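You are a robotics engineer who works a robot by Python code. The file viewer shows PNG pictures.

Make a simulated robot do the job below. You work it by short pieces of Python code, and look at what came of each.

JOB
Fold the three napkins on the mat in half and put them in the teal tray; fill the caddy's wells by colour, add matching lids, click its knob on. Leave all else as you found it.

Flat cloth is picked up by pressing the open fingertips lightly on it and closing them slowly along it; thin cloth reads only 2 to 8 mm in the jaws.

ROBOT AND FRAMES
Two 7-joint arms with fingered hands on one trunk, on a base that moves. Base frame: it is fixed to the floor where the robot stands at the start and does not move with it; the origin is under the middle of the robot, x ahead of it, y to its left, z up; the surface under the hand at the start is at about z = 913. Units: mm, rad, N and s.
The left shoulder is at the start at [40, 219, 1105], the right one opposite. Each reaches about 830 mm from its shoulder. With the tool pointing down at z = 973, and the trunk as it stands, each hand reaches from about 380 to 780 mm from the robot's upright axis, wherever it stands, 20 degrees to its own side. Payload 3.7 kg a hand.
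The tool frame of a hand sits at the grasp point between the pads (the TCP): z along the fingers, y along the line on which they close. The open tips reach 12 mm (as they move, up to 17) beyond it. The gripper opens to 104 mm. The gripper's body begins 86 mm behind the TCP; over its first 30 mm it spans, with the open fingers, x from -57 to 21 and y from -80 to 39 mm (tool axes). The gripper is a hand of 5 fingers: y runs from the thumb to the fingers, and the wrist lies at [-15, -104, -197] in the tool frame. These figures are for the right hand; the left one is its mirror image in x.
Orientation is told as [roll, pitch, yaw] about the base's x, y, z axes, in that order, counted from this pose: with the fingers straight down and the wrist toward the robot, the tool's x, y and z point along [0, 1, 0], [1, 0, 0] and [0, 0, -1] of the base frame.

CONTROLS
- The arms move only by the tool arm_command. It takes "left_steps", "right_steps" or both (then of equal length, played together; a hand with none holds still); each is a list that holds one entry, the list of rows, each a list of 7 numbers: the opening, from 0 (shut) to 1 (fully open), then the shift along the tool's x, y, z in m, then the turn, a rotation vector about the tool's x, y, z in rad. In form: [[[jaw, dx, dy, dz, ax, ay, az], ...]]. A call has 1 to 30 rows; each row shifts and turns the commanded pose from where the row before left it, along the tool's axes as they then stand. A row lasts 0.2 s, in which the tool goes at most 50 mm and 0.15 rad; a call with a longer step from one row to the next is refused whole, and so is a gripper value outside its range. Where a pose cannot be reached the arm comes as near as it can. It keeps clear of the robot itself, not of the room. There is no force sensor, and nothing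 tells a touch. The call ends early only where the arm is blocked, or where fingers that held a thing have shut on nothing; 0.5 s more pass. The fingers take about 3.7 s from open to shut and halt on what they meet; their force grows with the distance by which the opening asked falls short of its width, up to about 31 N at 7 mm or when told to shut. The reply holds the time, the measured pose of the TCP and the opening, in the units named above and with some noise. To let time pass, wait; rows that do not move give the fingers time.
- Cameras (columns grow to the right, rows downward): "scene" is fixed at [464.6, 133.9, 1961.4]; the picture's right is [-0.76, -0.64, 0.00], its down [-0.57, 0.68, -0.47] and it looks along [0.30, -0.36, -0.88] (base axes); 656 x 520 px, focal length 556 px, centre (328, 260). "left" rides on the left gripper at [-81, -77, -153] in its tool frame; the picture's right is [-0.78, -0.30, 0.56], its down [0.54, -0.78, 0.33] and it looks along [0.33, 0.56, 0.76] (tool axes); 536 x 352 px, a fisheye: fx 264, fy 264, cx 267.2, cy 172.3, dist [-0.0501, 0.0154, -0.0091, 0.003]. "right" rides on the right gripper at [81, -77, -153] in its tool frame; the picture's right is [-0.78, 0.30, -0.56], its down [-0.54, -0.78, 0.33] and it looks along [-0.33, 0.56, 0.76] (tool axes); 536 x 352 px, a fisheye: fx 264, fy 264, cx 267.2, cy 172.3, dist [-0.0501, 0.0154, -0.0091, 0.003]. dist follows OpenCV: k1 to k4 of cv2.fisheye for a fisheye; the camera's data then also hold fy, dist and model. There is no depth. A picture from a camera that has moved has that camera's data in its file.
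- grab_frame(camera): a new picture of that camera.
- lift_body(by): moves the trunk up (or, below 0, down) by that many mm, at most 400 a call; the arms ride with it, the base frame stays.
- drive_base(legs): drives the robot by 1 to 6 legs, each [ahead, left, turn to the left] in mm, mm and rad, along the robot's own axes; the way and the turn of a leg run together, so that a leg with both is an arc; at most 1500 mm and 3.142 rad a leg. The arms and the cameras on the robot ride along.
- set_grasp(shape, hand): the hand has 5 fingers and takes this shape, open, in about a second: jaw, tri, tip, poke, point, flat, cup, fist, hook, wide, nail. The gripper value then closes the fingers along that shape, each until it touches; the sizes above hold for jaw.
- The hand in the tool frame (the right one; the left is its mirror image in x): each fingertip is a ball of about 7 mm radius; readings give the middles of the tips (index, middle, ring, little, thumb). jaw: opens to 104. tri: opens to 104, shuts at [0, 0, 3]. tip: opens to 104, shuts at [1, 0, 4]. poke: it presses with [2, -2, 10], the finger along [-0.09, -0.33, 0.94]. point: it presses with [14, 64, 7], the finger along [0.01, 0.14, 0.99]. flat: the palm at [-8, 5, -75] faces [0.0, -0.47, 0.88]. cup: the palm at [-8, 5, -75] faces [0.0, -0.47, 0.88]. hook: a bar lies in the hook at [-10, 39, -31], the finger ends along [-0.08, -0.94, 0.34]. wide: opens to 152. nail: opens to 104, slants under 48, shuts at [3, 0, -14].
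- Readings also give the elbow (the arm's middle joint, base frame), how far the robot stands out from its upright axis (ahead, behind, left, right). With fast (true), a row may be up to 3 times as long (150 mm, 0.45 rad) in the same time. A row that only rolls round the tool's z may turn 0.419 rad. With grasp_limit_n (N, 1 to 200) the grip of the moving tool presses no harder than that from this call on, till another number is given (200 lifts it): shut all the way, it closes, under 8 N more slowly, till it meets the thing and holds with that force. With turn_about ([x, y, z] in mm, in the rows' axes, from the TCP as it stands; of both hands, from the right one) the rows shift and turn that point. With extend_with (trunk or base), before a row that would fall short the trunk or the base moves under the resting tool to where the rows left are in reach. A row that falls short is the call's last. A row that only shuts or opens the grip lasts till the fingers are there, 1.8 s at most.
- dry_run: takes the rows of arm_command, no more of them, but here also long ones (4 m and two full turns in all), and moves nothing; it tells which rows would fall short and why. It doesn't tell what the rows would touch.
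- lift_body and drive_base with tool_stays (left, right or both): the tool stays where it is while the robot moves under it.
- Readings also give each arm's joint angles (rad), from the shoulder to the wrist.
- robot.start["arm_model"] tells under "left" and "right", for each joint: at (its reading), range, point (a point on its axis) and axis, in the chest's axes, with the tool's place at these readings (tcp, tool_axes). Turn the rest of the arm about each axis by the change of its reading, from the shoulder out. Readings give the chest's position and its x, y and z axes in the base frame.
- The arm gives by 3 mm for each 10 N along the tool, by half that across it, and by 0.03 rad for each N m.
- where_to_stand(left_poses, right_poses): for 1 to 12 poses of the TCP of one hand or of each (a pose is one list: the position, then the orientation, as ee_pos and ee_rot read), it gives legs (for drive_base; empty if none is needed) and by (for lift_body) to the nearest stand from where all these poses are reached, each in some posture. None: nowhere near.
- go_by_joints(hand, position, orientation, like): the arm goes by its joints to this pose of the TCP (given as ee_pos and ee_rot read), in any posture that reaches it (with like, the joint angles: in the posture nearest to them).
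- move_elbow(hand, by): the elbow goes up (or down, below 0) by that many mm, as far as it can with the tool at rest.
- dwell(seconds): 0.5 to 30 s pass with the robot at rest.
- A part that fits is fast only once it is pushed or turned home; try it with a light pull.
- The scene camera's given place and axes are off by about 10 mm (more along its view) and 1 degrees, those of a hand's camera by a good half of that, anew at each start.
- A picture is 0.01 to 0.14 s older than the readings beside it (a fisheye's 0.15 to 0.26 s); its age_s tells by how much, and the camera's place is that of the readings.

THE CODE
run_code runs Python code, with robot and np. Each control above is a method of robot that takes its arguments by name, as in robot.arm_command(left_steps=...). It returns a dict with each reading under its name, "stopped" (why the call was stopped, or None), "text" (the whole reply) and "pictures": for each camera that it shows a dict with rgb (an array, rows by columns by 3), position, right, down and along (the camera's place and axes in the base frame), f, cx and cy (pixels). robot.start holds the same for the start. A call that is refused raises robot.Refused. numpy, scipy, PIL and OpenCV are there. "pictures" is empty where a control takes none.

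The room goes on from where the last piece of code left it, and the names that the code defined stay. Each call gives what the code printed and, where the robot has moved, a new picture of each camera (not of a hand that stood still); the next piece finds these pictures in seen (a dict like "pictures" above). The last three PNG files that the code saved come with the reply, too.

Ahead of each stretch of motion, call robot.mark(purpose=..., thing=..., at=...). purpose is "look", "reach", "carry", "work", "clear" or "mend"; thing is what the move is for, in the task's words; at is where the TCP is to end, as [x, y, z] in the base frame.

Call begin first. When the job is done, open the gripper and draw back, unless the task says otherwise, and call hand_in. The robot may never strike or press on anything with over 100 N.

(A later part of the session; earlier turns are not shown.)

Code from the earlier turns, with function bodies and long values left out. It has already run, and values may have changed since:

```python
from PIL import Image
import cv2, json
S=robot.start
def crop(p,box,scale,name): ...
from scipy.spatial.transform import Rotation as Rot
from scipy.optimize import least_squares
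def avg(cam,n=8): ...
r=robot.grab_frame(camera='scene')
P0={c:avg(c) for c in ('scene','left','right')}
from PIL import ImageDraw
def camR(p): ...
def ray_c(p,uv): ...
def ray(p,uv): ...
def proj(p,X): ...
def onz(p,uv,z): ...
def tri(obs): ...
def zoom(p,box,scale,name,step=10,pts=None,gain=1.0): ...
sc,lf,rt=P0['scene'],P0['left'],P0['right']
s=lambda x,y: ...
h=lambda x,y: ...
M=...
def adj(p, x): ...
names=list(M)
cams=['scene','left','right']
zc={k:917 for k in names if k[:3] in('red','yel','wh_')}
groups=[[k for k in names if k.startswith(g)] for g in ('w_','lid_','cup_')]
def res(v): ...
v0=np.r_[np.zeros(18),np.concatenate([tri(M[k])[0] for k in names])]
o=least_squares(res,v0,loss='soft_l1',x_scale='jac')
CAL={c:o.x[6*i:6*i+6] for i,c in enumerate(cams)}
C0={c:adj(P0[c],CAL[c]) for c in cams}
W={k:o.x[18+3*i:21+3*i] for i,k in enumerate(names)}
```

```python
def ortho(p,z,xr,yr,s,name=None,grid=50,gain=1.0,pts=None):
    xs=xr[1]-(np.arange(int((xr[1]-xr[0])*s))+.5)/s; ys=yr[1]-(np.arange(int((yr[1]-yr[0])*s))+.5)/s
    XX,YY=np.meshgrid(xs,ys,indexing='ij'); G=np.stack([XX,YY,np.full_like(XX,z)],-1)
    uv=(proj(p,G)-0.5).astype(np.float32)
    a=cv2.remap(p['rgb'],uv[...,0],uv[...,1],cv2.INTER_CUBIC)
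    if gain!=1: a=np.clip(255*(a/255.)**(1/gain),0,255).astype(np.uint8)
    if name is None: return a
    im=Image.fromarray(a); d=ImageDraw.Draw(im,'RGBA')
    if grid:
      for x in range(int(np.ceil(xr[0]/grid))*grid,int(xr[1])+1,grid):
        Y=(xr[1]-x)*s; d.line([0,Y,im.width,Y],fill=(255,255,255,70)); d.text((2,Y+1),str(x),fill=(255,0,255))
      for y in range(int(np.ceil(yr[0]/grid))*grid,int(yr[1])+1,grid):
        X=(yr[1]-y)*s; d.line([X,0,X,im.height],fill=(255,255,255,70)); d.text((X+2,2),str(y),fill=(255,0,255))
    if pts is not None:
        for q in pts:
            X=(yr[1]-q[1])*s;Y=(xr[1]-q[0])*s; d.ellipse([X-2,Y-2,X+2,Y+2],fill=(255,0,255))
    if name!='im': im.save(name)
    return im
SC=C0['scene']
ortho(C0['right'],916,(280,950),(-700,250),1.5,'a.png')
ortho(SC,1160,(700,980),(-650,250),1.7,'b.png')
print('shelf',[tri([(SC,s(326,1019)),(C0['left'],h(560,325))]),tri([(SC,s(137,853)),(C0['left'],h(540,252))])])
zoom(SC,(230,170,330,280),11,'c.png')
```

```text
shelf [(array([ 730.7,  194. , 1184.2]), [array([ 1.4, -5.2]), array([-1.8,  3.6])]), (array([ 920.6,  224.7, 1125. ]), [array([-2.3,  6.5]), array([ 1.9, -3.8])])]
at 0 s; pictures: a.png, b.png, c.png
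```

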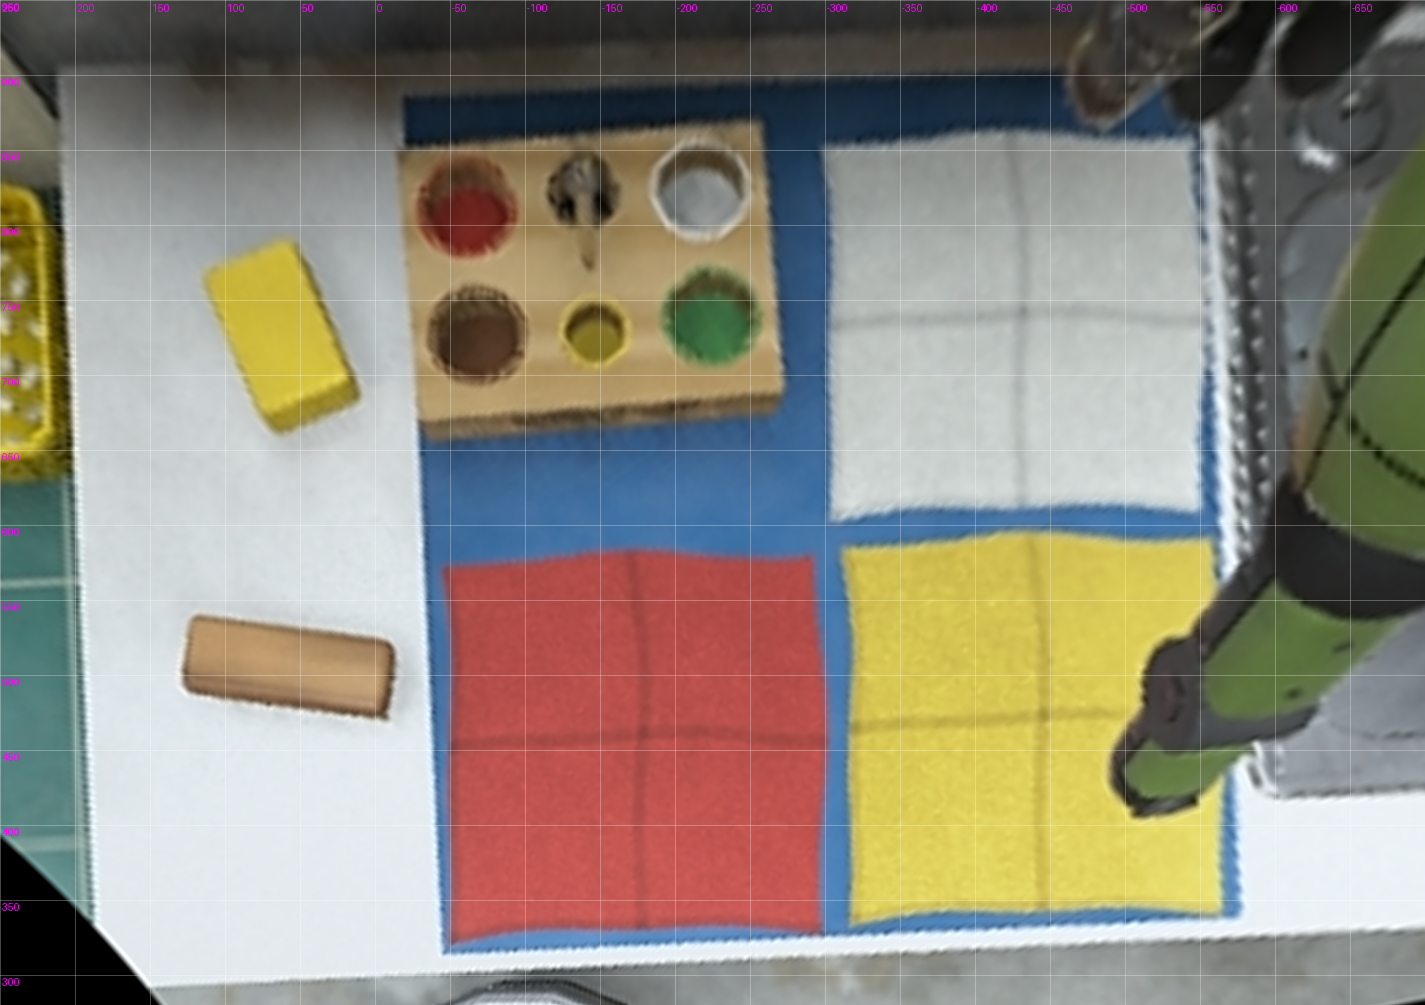

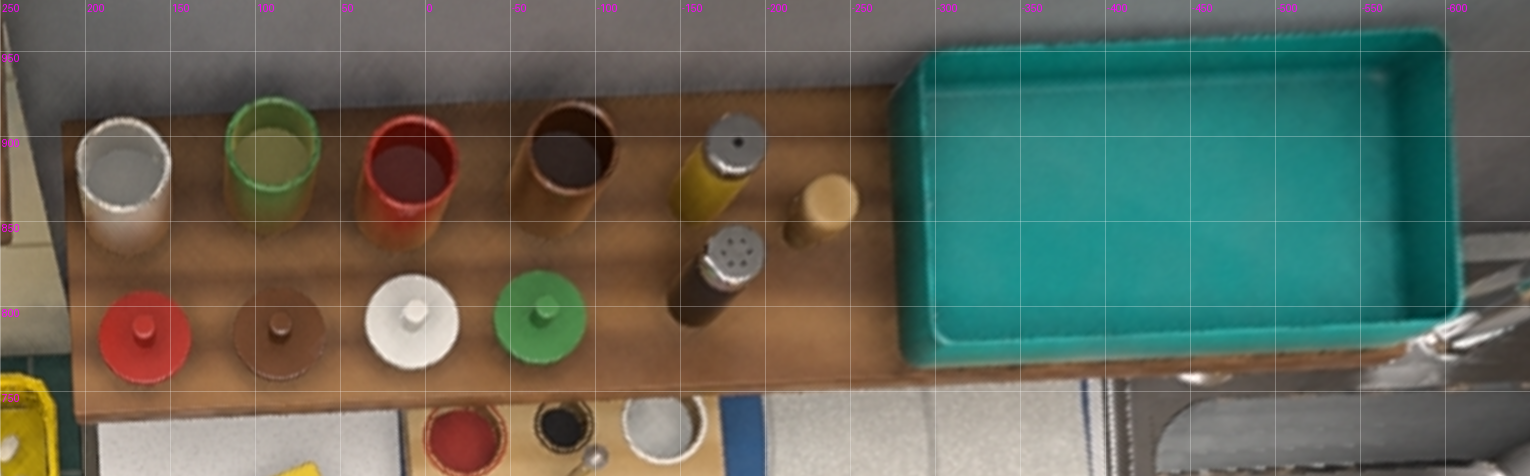

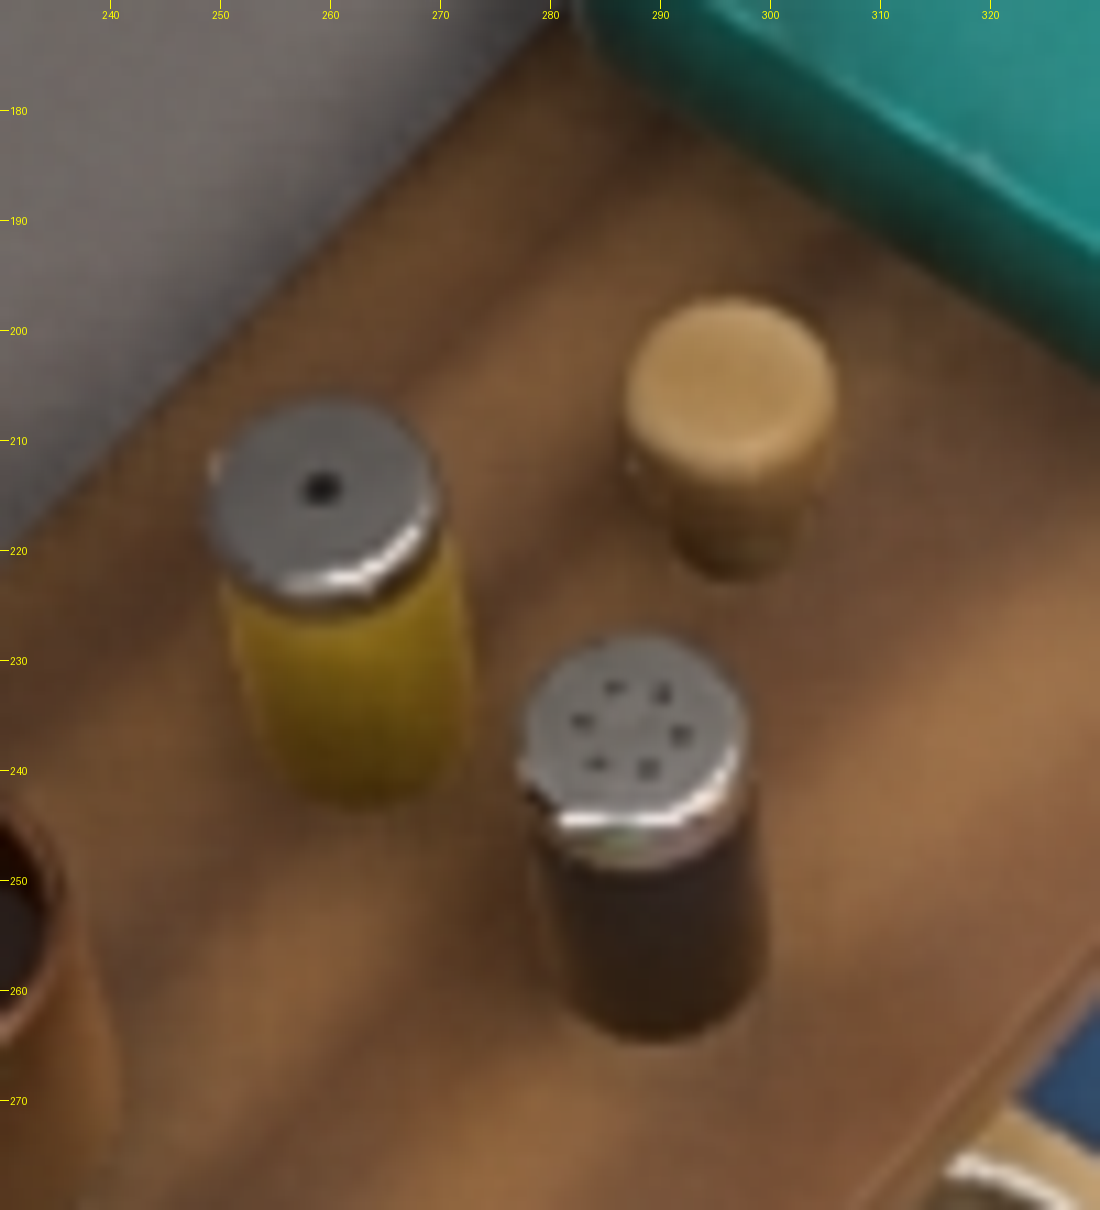

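```python
R0=np.array([[0,1,0],[1,0,0],[0,0,-1.]]).T
def rpy2R(a): return Rot.from_euler('xyz',a).as_matrix()@R0
def R2rpy(R): return Rot.from_matrix(R@R0.T).as_euler('xyz')
AM=S['arm_model']
def fk(hand,q,allp=False):
    m=AM[hand]; R=np.eye(3); t=np.zeros(3); pts=[];ax=[]
    for i in range(7):
        p=np.array(m['point'][i]); a=np.array(m['axis'][i]); a=a/np.linalg.norm(a)
        pts.append(R@p+t); ax.append(R@a)
        Ri=Rot.from_rotvec(a*(q[i]-m['at'][i])).as_matrix()
        t=t+R@(p-Ri@p); R=R@Ri
    T=R@np.array(m['tcp'])+t; A=R@np.array(m['tool_axes']).T
    return (T,A,np.array(pts),np.array(ax)) if allp else (T,A)
for hd in ('left','right'):
    m=AM[hd]; P=np.array(m['point']); print(hd,np.linalg.norm(P[3]-P[1]),np.linalg.norm(P[5]-P[3]),(P[5]-m['tcp'])@np.array(m['tool_axes']).T,(P[6]-m['tcp'])@np.array(m['tool_axes']).T, np.array(m['axis'][6])@np.array(m['tool_axes']).T)
    T,A,p,a=fk(hd,np.zeros(7),True); print(p,a.round(2).tolist(),T,A.round(2).tolist())
for x in (820,860,900,940,980,1020):
  for pit in (-0.6,-1.0):
    r=robot.where_to_stand(left_poses=[[x,-335,1290,0,pit,0]],right_poses=[[x,-535,1290,0,pit,0]])
    print(x,pit,r['text'])
```

```text
left 317.77718609113526 293.45398276390796 [  15.  -104.4 -197.2] [  15.   -71.3 -153.4] [-0.  -0.6 -0.8]
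[[  38.6  151.3    0.5]
 [  38.6  219.8    0.4]
 [  38.8  219.8  -94.7]
 [  59.2  219.7 -316.7]
 [  39.3  219.6 -410.4]
 [  39.6  219.5 -609.5]
 [  39.7  219.4 -664.4]] [[0.0, -1.0, 0.0], [1.0, -0.0, 0.0], [-0.0, 0.0, 1.0], [-0.0, -1.0, 0.0], [-0.0, 0.0, 1.0], [-0.0, -1.0, 0.0], [-0.0, 0.0, 1.0]] [   4.6  204.3 -829.9] [[0.0, 0.8, -0.6], [1.0, -0.0, -0.0], [-0.0, -0.6, -0.8]]
right 317.7595631920462 293.52183905120245 [ -15.  -104.5 -197.2] [ -15.   -71.4 -153.3] [-0.   0.6  0.8]
[[  38.6 -150.     0.7]
 [  38.6 -218.5    0.8]
 [  38.7 -218.5  -94.3]
 [  58.9 -218.8 -316.3]
 [  39.  -218.8 -410.1]
 [  39.3 -218.8 -609.2]
 [  39.4 -218.9 -664.2]] [[0.0, -1.0, 0.0], [-1.0, -0.0, -0.0], [0.0, -0.0, -1.0], [-0.0, -1.0, 0.0], [0.0, -0.0, -1.0], [-0.0, -1.0, 0.0], [0.0, -0.0, -1.0]] [   4.4 -204.  -829.6] [[0.0, 0.8, -0.6], [1.0, -0.0, -0.0], [-0.0, -0.6, -0.8]]
820 -0.6 legs: [[75.0, -375.0, 0.0]]
by: 100.0
820 -1.0 legs: [[75.0, -375.0, 0.0]]
by: 100.0
860 -0.6 legs: None
by: None
860 -1.0 legs: [[75.0, -375.0, 0.0]]
by: 100.0
900 -0.6 legs: None
by: None
900 -1.0 legs: None
by: None
940 -0.6 legs: None
by: None
940 -1.0 legs: None
by: None
980 -0.6 legs: None
by: None
980 -1.0 legs: None
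by: None
1020 -0.6 legs: None
by: None
1020 -1.0 legs: None
by: None
at 0 s; pictures: scene
```

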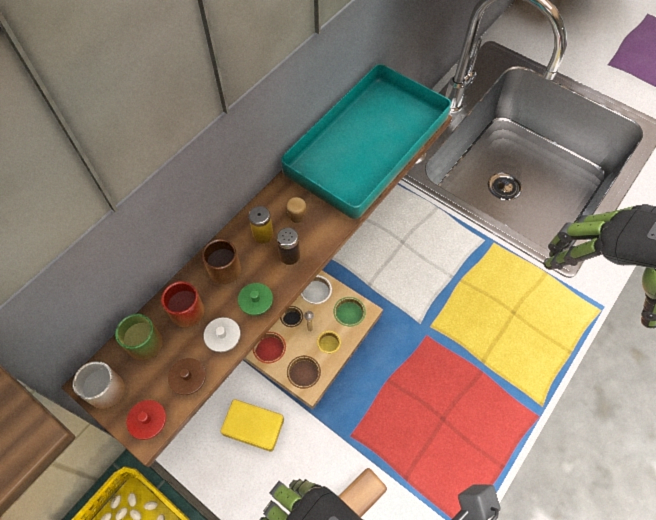

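```python
for y in (300,150,75,0,-75,-175,-300,-430,-600):
  out=[]
  for x in (840,880,900,920):
    r=robot.where_to_stand(left_poses=[[x,y+200,1200,0,-1.05,0]],right_poses=[[x,y-200,1200,0,-1.05,0]])
    out.append((x,r['legs'],r['by']))
  print(y,out)
print('base joints',tri([(C0['left'],h(1262,778)),(C0['right'],h(234,775))]),tri([(C0['left'],h(1090,890)),(C0['right'],h(85,680))]))
for z in (200,250,300):
    print(z,[onz(C0['right'],h(*uv),z)[:2] for uv in [(45,680),(105,648),(160,658),(215,690),(250,740),(268,810),(258,870)]])
print('tray rim',[onz(SC,s(*uv),1196.5) for uv in [(617,354),(836,139),(996,222),(783,461)]])
print('tap base',onz(SC,s(1000,235),915),'tap tip',[onz(SC,s(1212,168),z) for z in (1050,1100,1150,1200)])
print('counter edge',[onz(C0['right'],h(*uv),913) for uv in [(0,515),(160,625),(400,762),(650,862),(900,900)]])
zoom(rt,(0,220,130,352),7,'a.png',gain=1.0)
zoom(SC,(360,0,656,260),4,'b.png',step=20)
```

```text
300 [(840, [[0.0, 300.0, 0.0]], 100.0), (880, None, None), (900, None, None), (920, None, None)]
150 [(840, [[0.0, 150.0, 0.0]], 100.0), (880, None, None), (900, None, None), (920, None, None)]
75 [(840, [[0.0, 75.0, 0.0]], 100.0), (880, None, None), (900, None, None), (920, None, None)]
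0 [(840, [], 100.0), (880, None, None), (900, None, None), (920, None, None)]
-75 [(840, [[0.0, -75.0, 0.0]], 100.0), (880, None, None), (900, None, None), (920, None, None)]
-175 [(840, [[75.0, -375.0, 0.0]], 100.0), (880, [[75.0, -375.0, 0.0]], 100.0), (900, None, None), (920, None, None)]
-300 [(840, [[75.0, -375.0, 0.0]], 100.0), (880, [[75.0, -375.0, 0.0]], 100.0), (900, [[75.0, -375.0, 0.0]], 100.0), (920, None, None)]
-430 [(840, [[75.0, -375.0, 0.0]], 100.0), (880, [[75.0, -375.0, 0.0]], 100.0), (900, [[75.0, -375.0, 0.0]], 100.0), (920, None, None)]
-600 [(840, [[75.0, -600.0, 0.0]], 100.0), (880, [[75.0, -600.0, 0.0]], 100.0), (900, [[75.0, -600.0, 0.0]], 100.0), (920, None, None)]
base joints (array([ 138. , -158.4,  298.4]), [array([-0. ,  0.3]), array([ 0.2, -0.2])]) (array([119.3, 161.8, 297. ]), [array([ 0. , -0.1]), array([-0.1,  0. ])])
200 [array([ 46.1, 267.4]), array([184.1, 178. ]), array([238.1,  67.7]), array([249.4, -56.9]), array([ 201.7, -157.3]), array([  93.4, -239.9]), array([ -33.6, -263.3])]
250 [array([ 56.6, 250.5]), array([189.5, 164.4]), array([241.4,  58.2]), array([252.4, -61.7]), array([ 206.4, -158.4]), array([ 102.2, -237.9]), array([ -20.1, -260.5])]
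300 [array([ 67.1, 233.6]), array([194.9, 150.9]), array([244.8,  48.8]), array([255.4, -66.5]), array([ 211.2, -159.5]), array([ 111., -236.]), array([  -6.7, -257.7])]
tray rim [array([ 924.6, -271.6, 1196.5]), array([ 938.8, -566.9, 1196.5]), array([ 778.9, -576.9, 1196.5]), array([ 764.6, -278.1, 1196.5])]
tap base [ 875.8 -828.7  915. ] tap tip [array([ 711.1, -920.1, 1050. ]), array([ 698.3, -861.6, 1100. ]), array([ 685.5, -803.1, 1150. ]), array([ 672.6, -744.6, 1200. ])]
counter edge [array([288.6, 151.5, 913. ]), array([312.1, -53.4, 913. ]), array([ 321.4, -304.3,  913. ]), array([ 321.7, -583.4,  913. ]), array([  348.7, -1005.4,   913. ])]
at 0 s; pictures: scene, a.png, b.png
```

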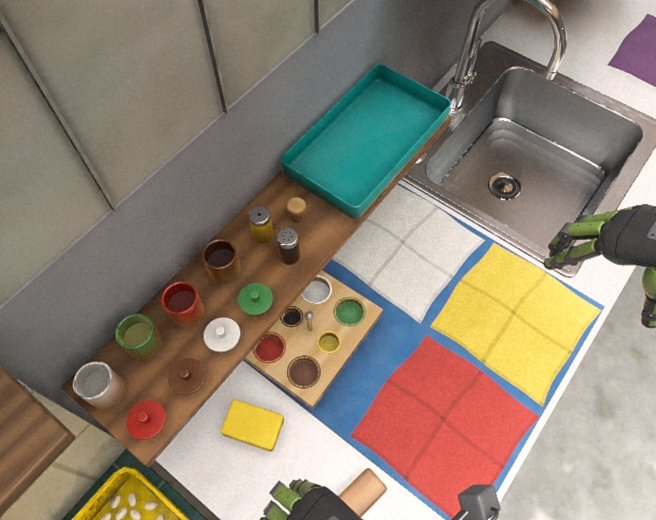

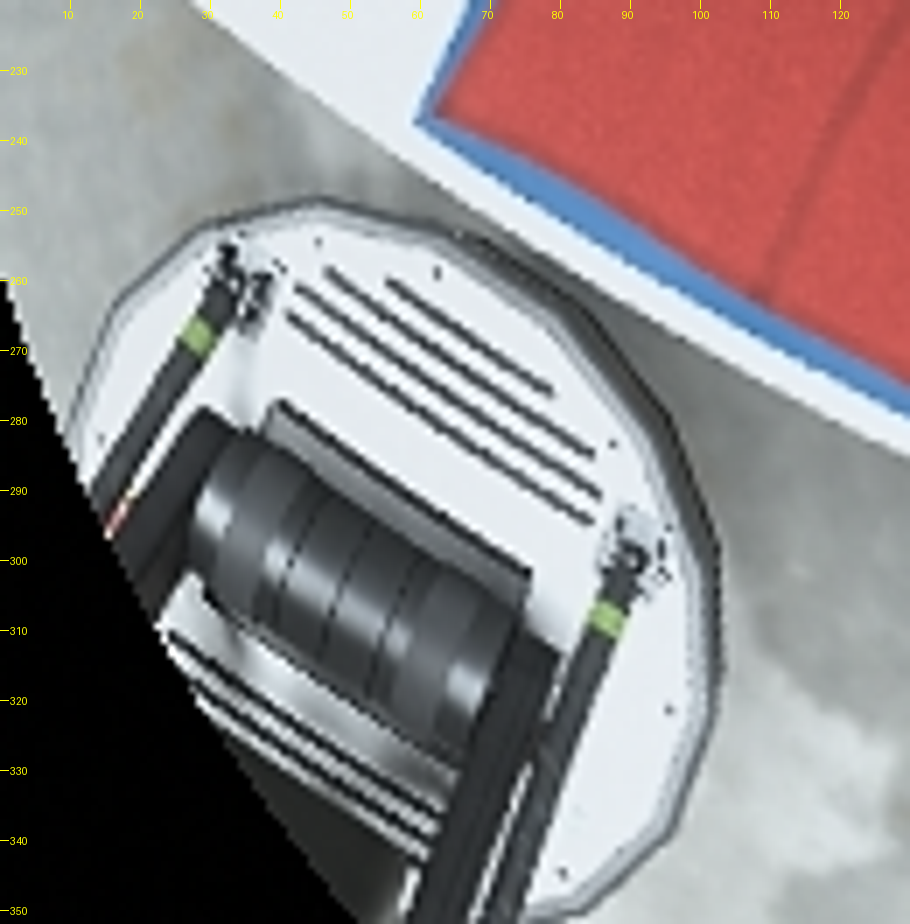

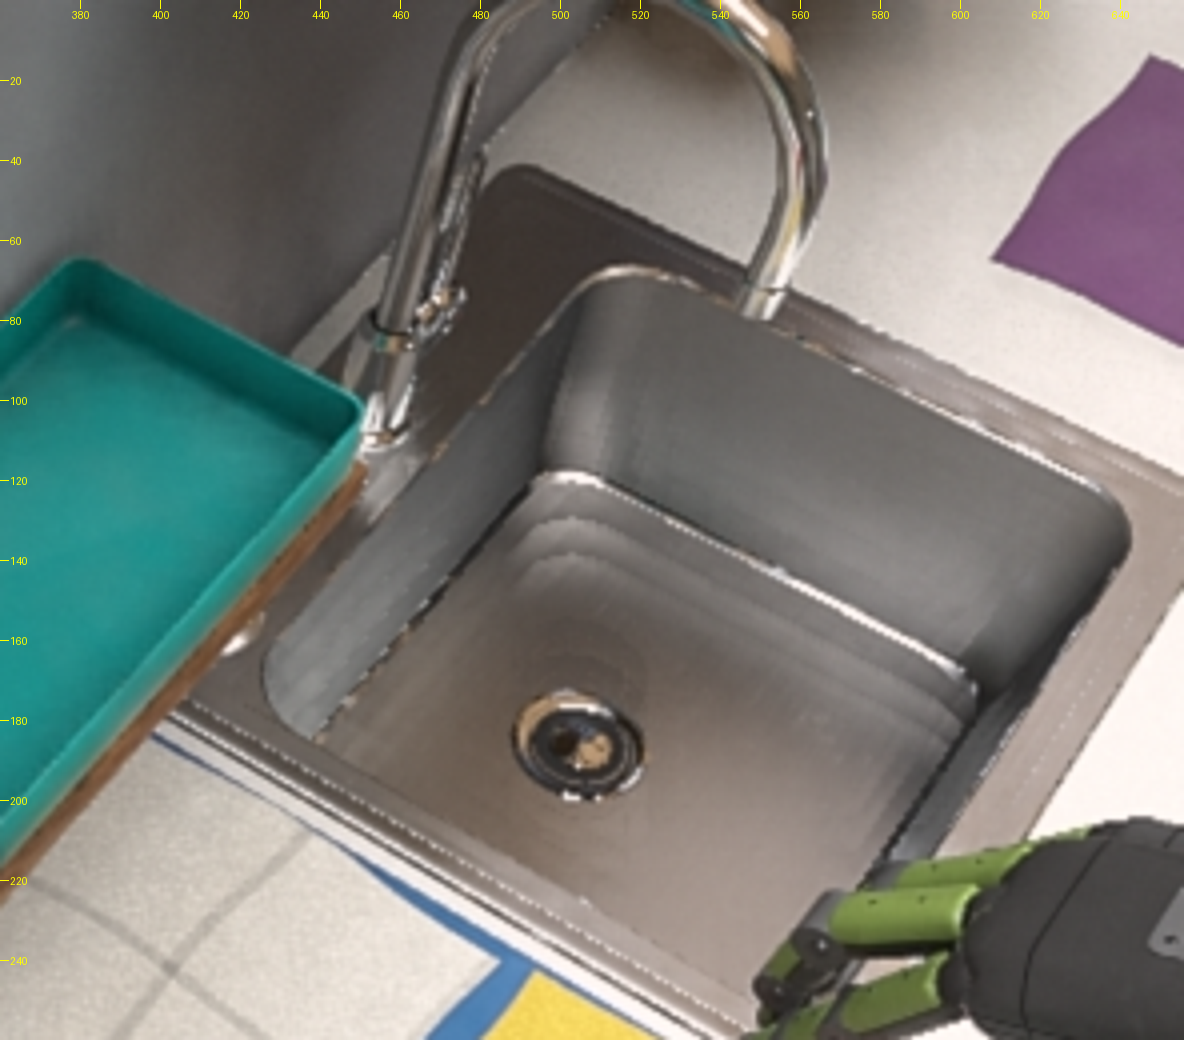

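```python
LIM=np.array(AM['left']['range'])
def Rz(a): return Rot.from_euler('z',a).as_matrix()
def ik(hand,pos,R,stand,q0,w=0.02,elb=None):
    # stand: x,y,heading,chest z
    Rc=Rz(stand[2]); p=Rc.T@(np.array(pos,float)-[stand[0],stand[1],stand[3]]); Rr=Rc.T@R
    def f(q,w):
        T,A=fk(hand,q); return np.r_[(T-p)/100,Rot.from_matrix(A@Rr.T).as_rotvec()*2,w*(q-q0)]
    q=np.clip(q0,LIM[:,0]+.03,LIM[:,1]-.03)
    for ww in (w*5,w/4):
        q=least_squares(f,q,bounds=(LIM[:,0]+.02,LIM[:,1]-.02),args=(ww,)).x
    T,A,P,_=fk(hand,q,True)
    return q,np.linalg.norm(T-p),np.linalg.norm(Rot.from_matrix(A@Rr.T).as_rotvec()),P@Rc.T+[stand[0],stand[1],stand[3]]
TH=0.041
def napR(hand,pitch,yaw=TH,roll=0.11):
    # pitch: fingers forward (rad); roll: wrist outward
    sg=1 if hand=='right' else -1
    return Rz(yaw)@Rot.from_euler('y',-pitch).as_matrix()@Rot.from_euler('x',sg*roll).as_matrix()@R0
print(napR('right',0,0)[:,2])
qn=np.array([0.6,0.7,-0.6,1.6,0.6,-0.9,0.3])
for nm,st,pos,pit in [('red',(20,-175,TH,1230),(460,-270,928),0),('redup',(20,-175,TH,1230),(460,-270,1040),0),('yel',(70,-425,TH,1230),(475,-540,928),0),('wht',(70,-425,TH,1230),(742,-525,928),0.1),('far',(70,-425,TH,1230),(905,-518,1290),0.85),('farhi',(70,-425,TH,1230),(800,-518,1330),0.85),('near',(70,-425,TH,1230),(815,-520,1205),0.5)]:
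    q,e,er,P=ik('right',pos,napR('right',pit),st,qn); print(nm,q.round(2).tolist(),round(e,1),round(er,3),P[3],P[5])
# wall top
for uv in [s(250,462),s(500,247),s(20,672)]:
    o_,d=ray(SC,uv); n=np.array([np.cos(TH),np.sin(TH),0]); t=(917-o_@n)/(d@n); print(o_+t*d)
ortho(SC,917,(300,620),(-330,-20),3,'a.png')
ortho(C0['right'],917,(300,620),(-330,-20),3,'b.png')
```

```text
[ 0.   0.1 -1. ]
red [0.46, 0.49, -0.67, 2.17, 0.32, -1.64, 0.88] 0.0 0.0 [ 214.1 -525.7  982.7] [ 357.1 -310.8 1122.4]
redup [0.78, 0.48, -0.64, 2.25, 0.58, -1.94, 0.97] 0.0 0.0 [ 287.  -518.3 1039. ] [ 357.1 -310.8 1234.4]
yel [0.36, 0.58, -0.63, 2.31, 0.32, -1.65, 0.91] 0.0 0.0 [ 236.3 -800.   982.2] [ 372.1 -580.8 1122.4]
wht [0.89, 0.28, -0.68, 1.22, 0.41, -1.14, 0.57] 0.0 0.0 [ 369.9 -706.7 1049. ] [ 620.2 -566.5 1111. ]
far [1.5, 0.09, -0.61, 0.66, 0.27, -0.58, 0.46] 0.0 0.0 [ 435.1 -646.3 1223.8] [ 691.7 -563.3 1339.8]
farhi [1.33, 0.25, -0.56, 1.37, 0.22, -1.05, 0.56] 0.0 0.0 [ 425.3 -696.7 1174.1] [ 586.7 -563.3 1379.8]
near [1.3, 0.24, -0.62, 1.18, 0.39, -1.15, 0.52] 0.0 0.0 [ 423.7 -692.2 1162.8] [ 631.7 -564.1 1325.5]
[ 917.1   15.9 1384.1]
[ 925.4 -185.5 1382.7]
[ 910.7  172.3 1377.8]
at 0 s; pictures: a.png, b.png
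```

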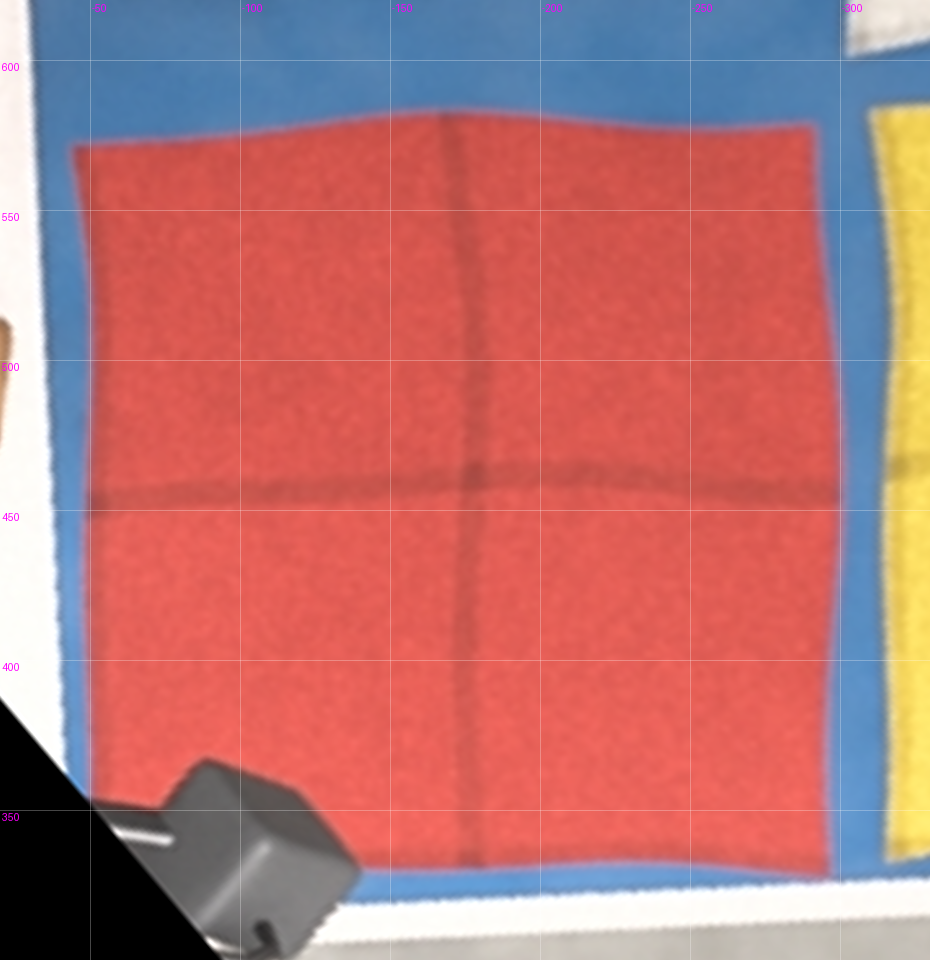

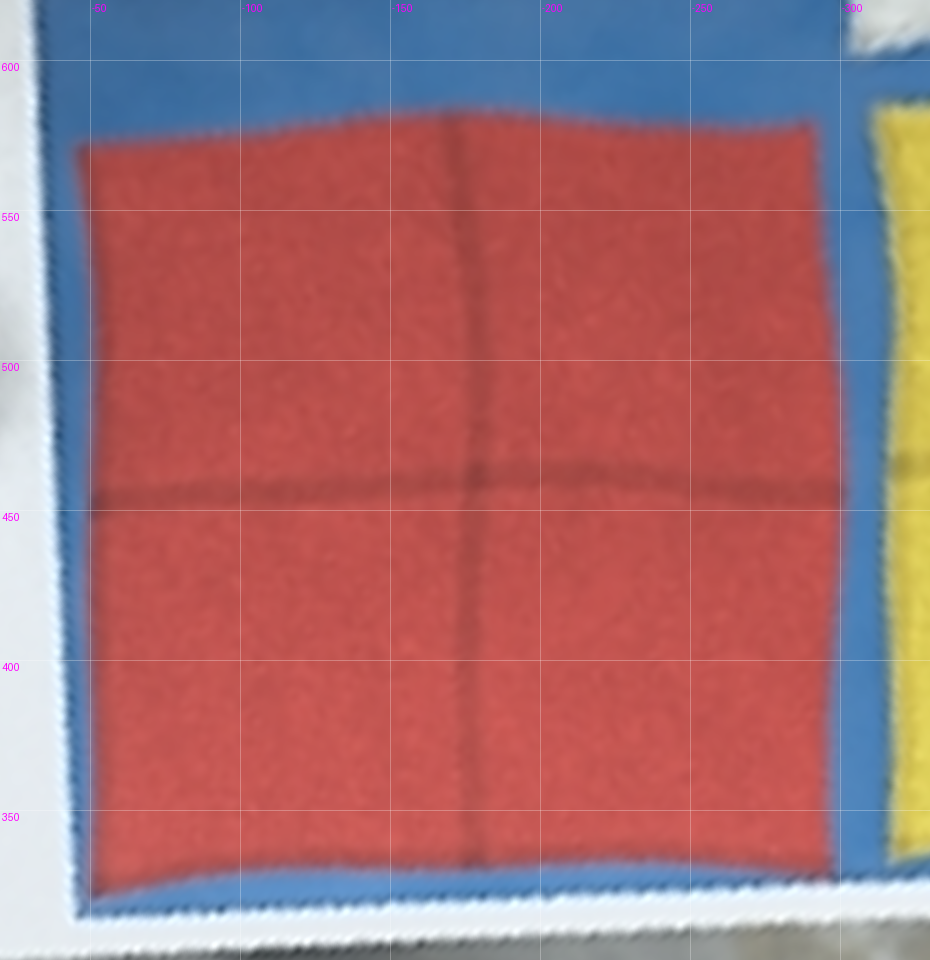

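```python
for qn in ([0.6,0.7,-0.6,1.6,0.6,-0.9,0.3],[1.0,0.9,-1.2,1.8,0.9,-1.4,0.6],[1.5,0.9,-1.5,1.8,1.2,-1.4,0.8]):
  for z in (928,1000):
    q,e,er,P=ik('right',(456,-270,z),napR('right',0),(0,-175,TH,1105),np.array(qn)); print(q.round(2).tolist(),round(e,1),round(er,3),P[3],P[5])
from scipy.interpolate import PchipInterpolator
from scipy.spatial.transform import Slerp
RD={k:v for k,v in S.items() if k not in('pictures','arm_model')}
CMD={}
def meas(hd,r=None):
    r=r or RD; return np.array(r[hd+'_ee_pos'],float),rpy2R(r[hd+'_ee_rot'])
def sync(hd):
    p,R=meas(hd); j=CMD[hd][2] if hd in CMD else 1.0; CMD[hd]=(p,R,j)
for hd in('left','right'): sync(hd)
def upd(r):
    for k,v in r.items():
        if k not in('pictures',): RD[k]=v
    return r
def plan(hd,wps,ns,ease=True):
    # wps: list of (pos,R,jaw) (None = keep); ns: rows per leg. A smooth curve through them.
    p0,Rs,j0=CMD[hd]; P=[p0];RR=[Rs];J=[j0]
    for p,R,j in wps:
        P.append(P[-1] if p is None else np.array(p,float)); RR.append(RR[-1] if R is None else R); J.append(J[-1] if j is None else j)
    T=np.r_[0,np.cumsum(ns)].astype(float); t=np.arange(1,int(T[-1])+1)
    V=np.c_[np.array(P),np.array([Rot.from_matrix(R@Rs.T).as_rotvec() for R in RR])]
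    if ease and len(wps)>=1:
        Te=np.r_[-1,T,T[-1]+1]; Ve=np.r_[V[:1],V,V[-1:]]
        lin=np.stack([np.interp(t,T,V[:,i]) for i in range(6)],1)
        Y=PchipInterpolator(Te,Ve)(t)
        if len(wps)==1: Y=0.6*Y+0.4*lin
    else: Y=np.stack([np.interp(t,T,V[:,i]) for i in range(6)],1)
    jj=np.interp(t,T,J)
    return [(Y[i,:3],Rot.from_rotvec(Y[i,3:]).as_matrix()@Rs,float(jj[i])) for i in range(len(t))]
def rows_of(hd,poses):
    p,R,_=CMD[hd]; out=[]
    for q,Q,j in poses:
        out.append([float(np.clip(j,0,1))]+[float(x) for x in R.T@(q-p)/1000]+[float(x) for x in Rot.from_matrix(R.T@Q).as_rotvec()]); p,R=q,Q
    return out
def status(hs=('left','right')):
    print('t',RD.get('time_s'),'stopped:',RD.get('stopped'),'| base',RD['robot x, y, heading'],'chest',RD['chest position'])
    for hd in hs:
        p,R=meas(hd); c=CMD[hd]
        print(' ',hd,'pos',p,'dev',p-c[0],'rotdev',np.round(Rot.from_matrix(R@c[1].T).as_rotvec(),3).tolist(),'w',RD[hd+'_gripper_width'],'elb',RD[hd+'_elbow'],'q',RD[hd+'_joint angles'])
def go(left=None,right=None,dry=False,quiet=False,**kw):
    a={}
    for hd,ps in(('left',left),('right',right)):
        if ps is not None:
            rw=rows_of(hd,ps); a[hd+'_steps']=[rw]; A=np.array(rw)
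            mx=np.linalg.norm(A[:,1:4],axis=1).max()*1000; mr=np.linalg.norm(A[:,4:],axis=1).max()
            if dry or mx>50 or mr>0.15: print(hd,len(rw),'rows, max step',round(mx,1),round(mr,3))
    if dry:
        r=robot.dry_run(**a); print(r['text']); return r
    r=upd(robot.arm_command(**a,**kw))
    for hd,ps in(('left',left),('right',right)):
        if ps is not None: CMD[hd]=ps[-1]
    if r['stopped']: print('!!!',r['text'])
    if not quiet: status([hd for hd,ps in(('left',left),('right',right)) if ps is not None])
    return r
def stand():
    x,y,t=RD['robot x, y, heading']; return (x,y,t,RD['chest position'][2])
def shot(cam,n=5):
    p=avg(cam,n); q=adj(p,CAL[cam]); q['raw']=p; q['tcp']={hd:meas(hd) for hd in('left','right')}; return q
```

```text
[0.84, 0.47, -0.63, 2.19, 0.61, -1.93, 0.96] 0.0 0.0 [ 278.4 -515.9  926.2] [ 353.1 -310.8 1122.4]
[1.13, 0.52, -0.71, 2.14, 0.86, -1.99, 1.09] 0.0 0.0 [ 314.7 -527.9 1000.6] [ 353.1 -310.8 1194.4]
[1.14, 0.7, -1.01, 2.19, 0.84, -1.69, 1.24] 0.0 0.0 [ 289.3 -574.5 1010.5] [ 353.1 -310.8 1122.4]
[1.33, 0.67, -0.96, 2.14, 1.02, -1.79, 1.24] 0.0 0.0 [ 308.5 -566.1 1056.7] [ 353.1 -310.8 1194.4]
[1.47, 0.8, -1.4, 2.19, 0.96, -1.47, 1.41] 0.0 0.0 [ 290.7 -595.4 1086.6] [ 353.1 -310.8 1122.4]
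[1.65, 0.78, -1.34, 2.14, 1.16, -1.55, 1.37] 0.0 0.0 [ 293.9 -590.9 1129.6] [ 353.1 -310.8 1194.4]
at 0 s; pictures: none, as the robot has not moved
```

```python
robot.mark(purpose='reach',thing='red napkin',at=[455,-175,930])
r=upd(robot.drive_base(legs=[[12,-180,0.035]])); print(r['text'])
r=upd(robot.lift_body(by=120)); print(r['text'])
for hd in('left','right'): sync(hd)
```

```text
time_s: 2.1
left_ee_pos: [504.9, -56.3, 1278.5]
left_ee_rot: [-0.004, 0.005, 0.033]
left_gripper_width: 103.7
left_shape: jaw
left_fingertips: [[-5.7, 58.3, 2.3], [10.7, 59.5, 4.2], [28.4, 59.7, -0.4], [42.7, 56.6, -18.8], [0.1, -59.9, 1.8]]
left_joint angles: [2.375, 0.401, -1.548, 1.243, 1.689, -1.698, 0.855]
left_elbow: [251.0, 159.0, 1322.0]
right_ee_pos: [436.2, -430.4, 1385.8]
right_ee_rot: [0.0, 0.002, 0.035]
right_gripper_width: 103.7
right_shape: jaw
right_fingertips: [[5.7, 58.3, 2.8], [-10.7, 59.4, 4.3], [-27.0, 59.0, -0.4], [-43.2, 56.5, -19.7], [-0.3, -59.0, 2.4]]
right_joint angles: [-0.354, 2.564, 1.236, 1.014, 1.977, -1.815, 0.401]
right_elbow: [168.0, -546.1, 1362.0]
trunk travel left (down, up): [-342.0, 129.0]
robot x, y, heading: [18.1, -172.9, 0.035]
stands out: [570.0, 380.0, 390.0, 450.0]
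chest position: [15.6, -176.0, 1104.6]
chest axes: [[0.9995, 0.0328, -0.0014], [-0.0328, 0.9995, 0.002], [0.0014, -0.002, 1.0]]
time_s: 4.1
left_ee_pos: [505.1, -54.1, 1398.1]
left_ee_rot: [-0.005, 0.005, 0.035]
left_gripper_width: 103.7
left_shape: jaw
left_fingertips: [[-5.7, 58.3, 2.3], [10.7, 59.5, 4.2], [28.4, 59.7, -0.4], [42.7, 56.6, -18.8], [0.1, -59.9, 1.8]]
left_joint angles: [2.375, 0.405, -1.548, 1.248, 1.689, -1.698, 0.859]
left_elbow: [249.9, 160.1, 1442.0]
right_ee_pos: [437.0, -428.7, 1506.2]
right_ee_rot: [0.0, 0.002, 0.035]
right_gripper_width: 103.7
right_shape: jaw
right_fingertips: [[5.7, 58.3, 2.8], [-10.7, 59.4, 4.3], [-27.0, 59.0, -0.4], [-43.2, 56.5, -19.7], [-0.3, -59.0, 2.4]]
right_joint angles: [-0.351, 2.562, 1.236, 1.018, 1.977, -1.815, 0.403]
right_elbow: [168.1, -546.1, 1481.9]
trunk travel left (down, up): [-462.0, 9.0]
robot x, y, heading: [18.1, -172.7, 0.035]
stands out: [570.0, 300.0, 390.0, 450.0]
chest position: [16.8, -174.2, 1224.7]
chest axes: [[0.9995, 0.0329, -0.0022], [-0.0329, 0.9995, 0.0007], [0.0022, -0.0006, 1.0]]
at 4 s; pictures: scene, right, left
```

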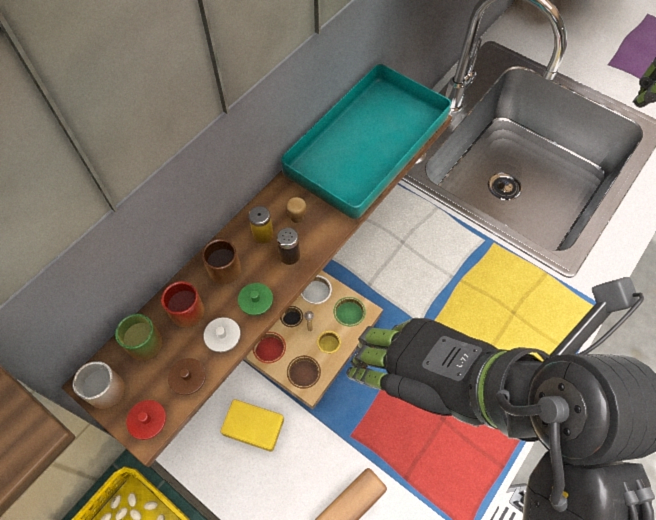

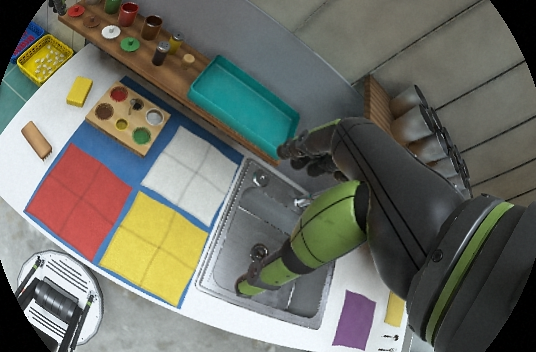

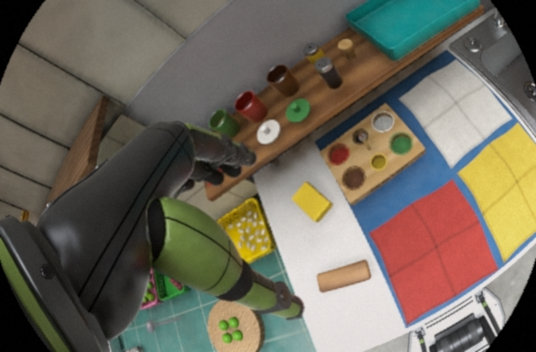

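```python
P1={c:shot(c,8) for c in('left','right','scene')}
qn=np.array([0.8,0.7,-0.9,2.1,0.6,-1.5,1.0])
tgt=np.array([457,-271,990.]); Rr=napR('right',0,0.015)
q1,e,er,P=ik('right',tgt,Rr,stand(),qn); print(q1.round(2).tolist(),e,P[3])
q0=np.array(RD['right_joint angles']); st=stand()
for t in np.linspace(0,1,9):
    T,A,P,_=fk('right',q0+(q1-q0)*t,True); f=lambda v:Rz(st[2])@v+[st[0],st[1],st[3]]
    print(f(T),f(P[3]),f(P[5]),A[:,2].round(2).tolist())
L=plan('left',[([454,-79,990],napR('left',0,0.015),0.5)],[14])
go(left=L,dry=True)
Rp=plan('right',[(tgt,Rr,0.5)],[16]); go(right=Rp,dry=True)
crop(P1['left'],(0,0,536,352),2.6,'b.png')
crop(P1['right'],(0,0,536,352),2.6,'c.png')
```

```text
[0.83, 0.65, -0.89, 2.24, 0.59, -1.72, 1.17] 0.00037890318358810955 [ 272.9 -562.1 1059. ]
[ 436.2 -424.6 1508.6] [ 170.3 -543.9 1482.3] [ 331.8 -442.8 1705.6] [0.0, -0.0, -1.0]
[ 425.7 -570.4 1464.1] [ 128.8 -607.8 1447.4] [ 321.6 -549.9 1661.1] [0.0, -0.0, -1.0]
[ 403.8 -681.4 1378.4] [  97.8 -658.6 1391.6] [ 320.4 -641.2 1582.1] [-0.05, 0.04, -1.0]
[ 390.  -738.2 1264.5] [  84.  -692.2 1321. ] [ 332.9 -695.8 1476.6] [-0.13, 0.1, -0.99]
[ 396.3 -733.3 1145.6] [  90.9 -705.8 1244.5] [ 359.3 -697.5 1363.3] [-0.21, 0.15, -0.97]
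[ 421.9 -669.8 1046.1] [ 118.6 -698.2 1172.2] [ 391.1 -642.3 1265.9] [-0.27, 0.15, -0.95]
[ 454.3 -559.1  984.3] [ 163.1 -670.  1113.1] [ 411.4 -541.9 1203.2] [-0.25, 0.12, -0.96]
[ 473.  -418.7  967.6] [ 217.5 -623.4 1074.2] [ 401.9 -420.8 1179.6] [-0.16, 0.09, -0.98]
[ 457. -271.  990.] [ 272.9 -562.1 1059. ] [ 353.  -309.1 1184.4] [0.0, 0.11, -0.99]
left 14 rows, max step 38.1 0.01
every row is in reach
left fingertips at the last pose, as now bent (base frame): [[510.0, -85.0, 989.0], [511.0, -68.0, 987.0], [512.0, -50.0, 989.0], [509.0, -33.0, 1006.0], [393.0, -80.0, 990.0]]
right 16 rows, max step 43.7 0.009
every row is in reach
right fingertips at the last pose, as now bent (base frame): [[513.0, -264.0, 989.0], [514.0, -280.0, 986.0], [515.0, -298.0, 988.0], [513.0, -315.0, 1005.0], [396.0, -271.0, 989.0]]
at 4 s; pictures: scene, b.png, c.png
```

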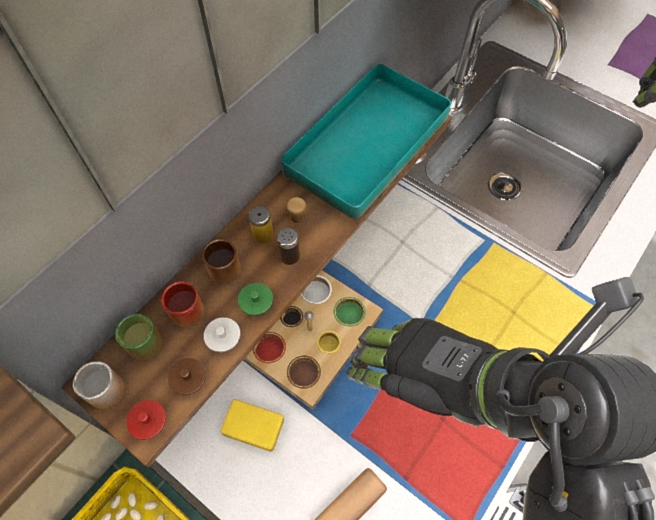

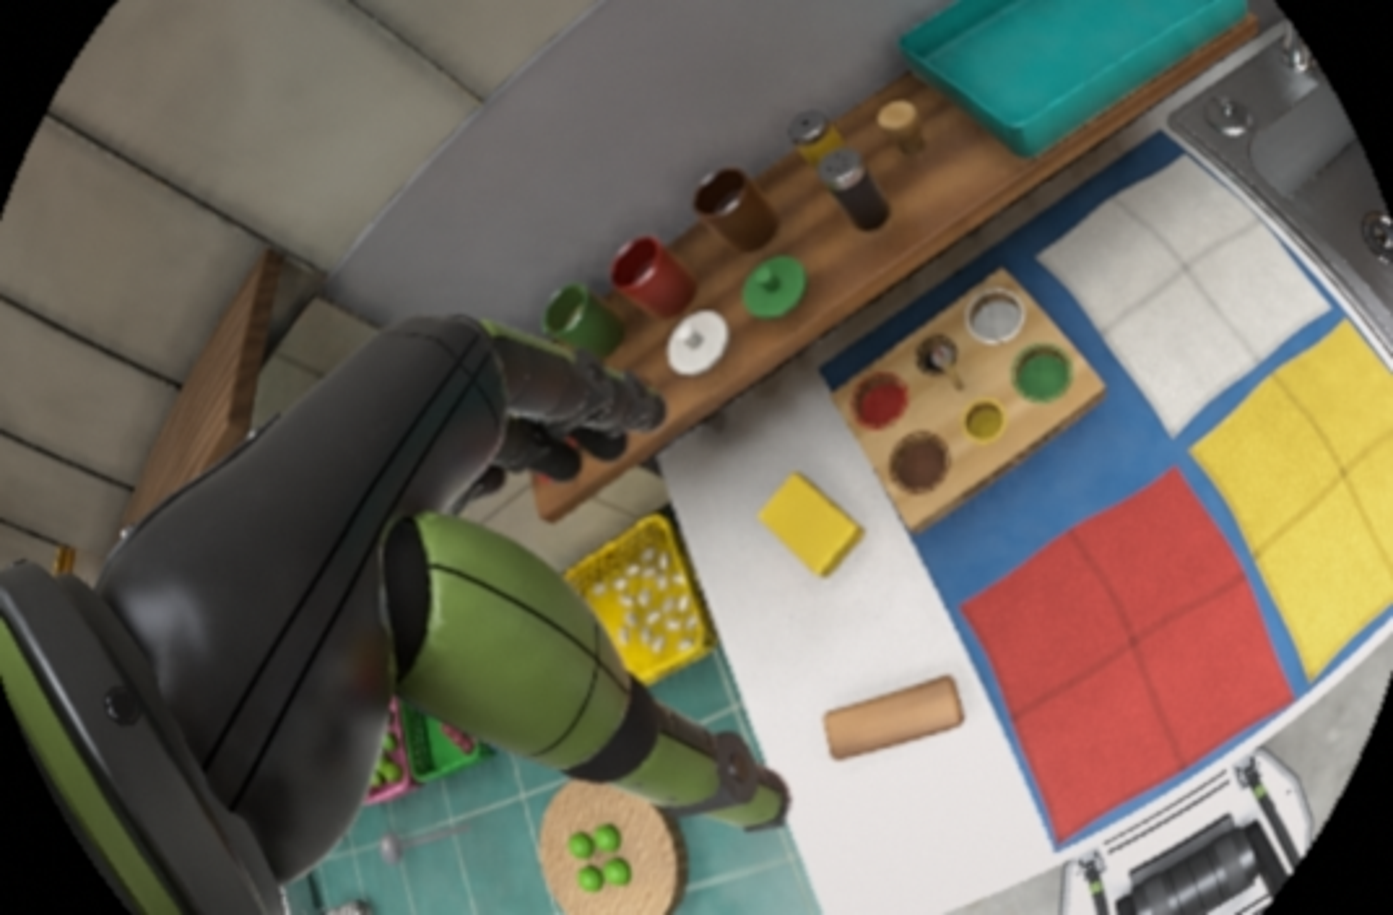

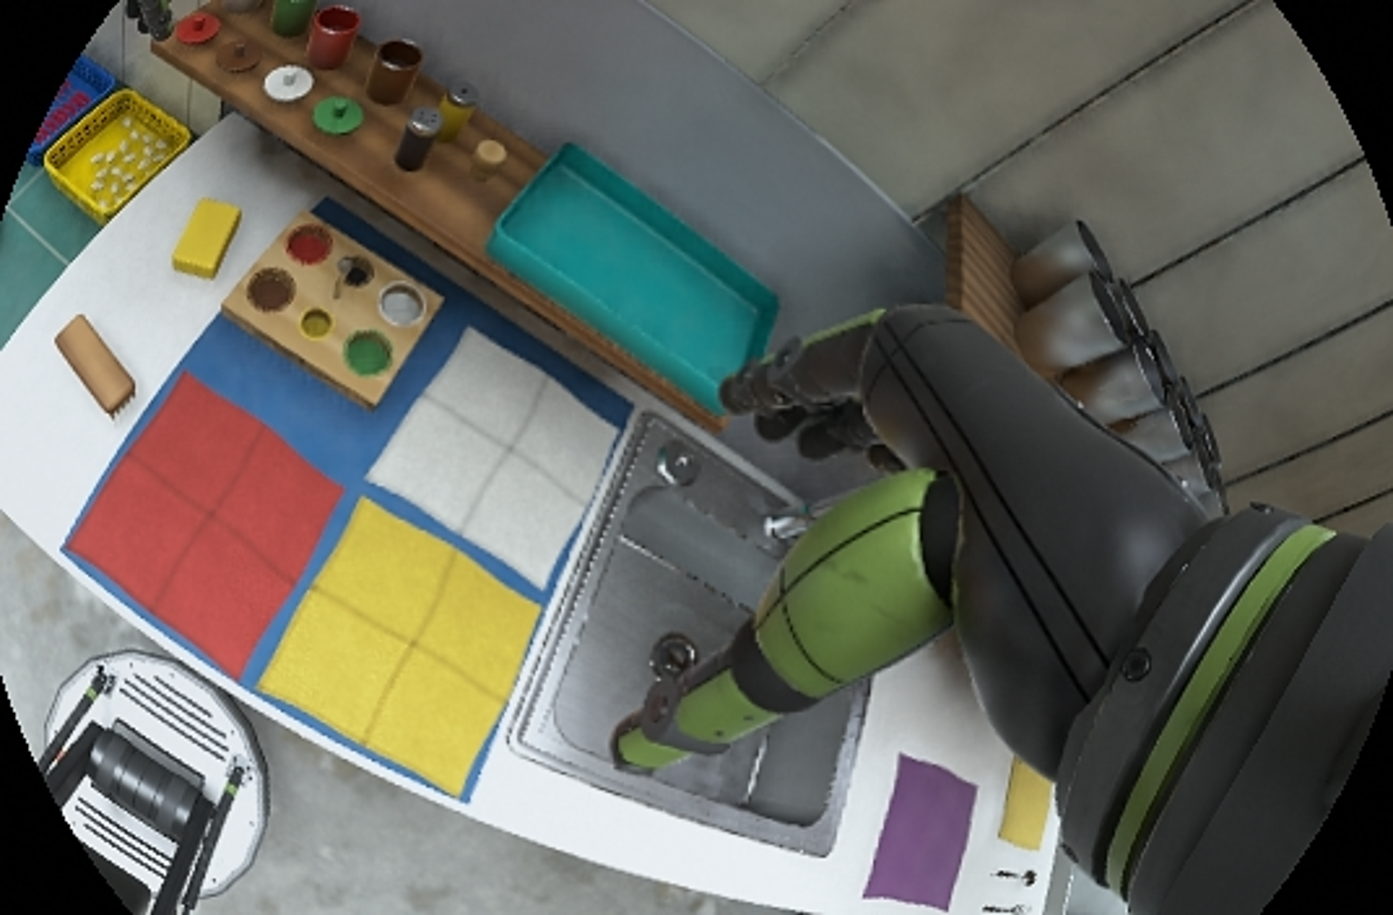

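```python
tgt=np.array([457,-273,1030.]); Rr=napR('right',0,0.015)
q1,e,er,P=ik('right',tgt,Rr,stand(),np.array([0.95,0.75,-1.0,2.1,0.7,-1.5,1.1])); print(q1.round(2).tolist(),P[3])
robot.mark(purpose='reach',thing='red napkin',at=tgt.tolist())
try:
    r=upd(robot.go_by_joints(hand='right',position=tgt.tolist(),orientation=R2rpy(Rr).tolist(),like=q1.tolist()))
    CMD['right']=(tgt,Rr,1.0); status()
except robot.Refused as ex: print(ex)
```

```text
[1.03, 0.7, -0.97, 2.25, 0.76, -1.73, 1.26] [ 294.6 -573.3 1106.1]
t 9.6 stopped: None | base [18.0, -172.7, 0.035] chest [17.1, -173.8, 1224.1]
  left pos [ 504.7  -54.1 1398.5] dev [-0.4  0.   0.4] rotdev [0.0, 0.0, 0.0] w 103.7 elb [250.0, 159.0, 1442.0] q [2.379, 0.401, -1.546, 1.244, 1.689, -1.7, 0.857]
  right pos [ 457.2 -273.7 1029.7] dev [ 0.2 -0.7 -0.3] rotdev [-0.0, 0.002, 0.001] w 103.8 elb [294.2, -575.9, 1113.2] q [1.07, 0.705, -0.998, 2.25, 0.775, -1.723, 1.274]
at 10 s; pictures: scene, right
```

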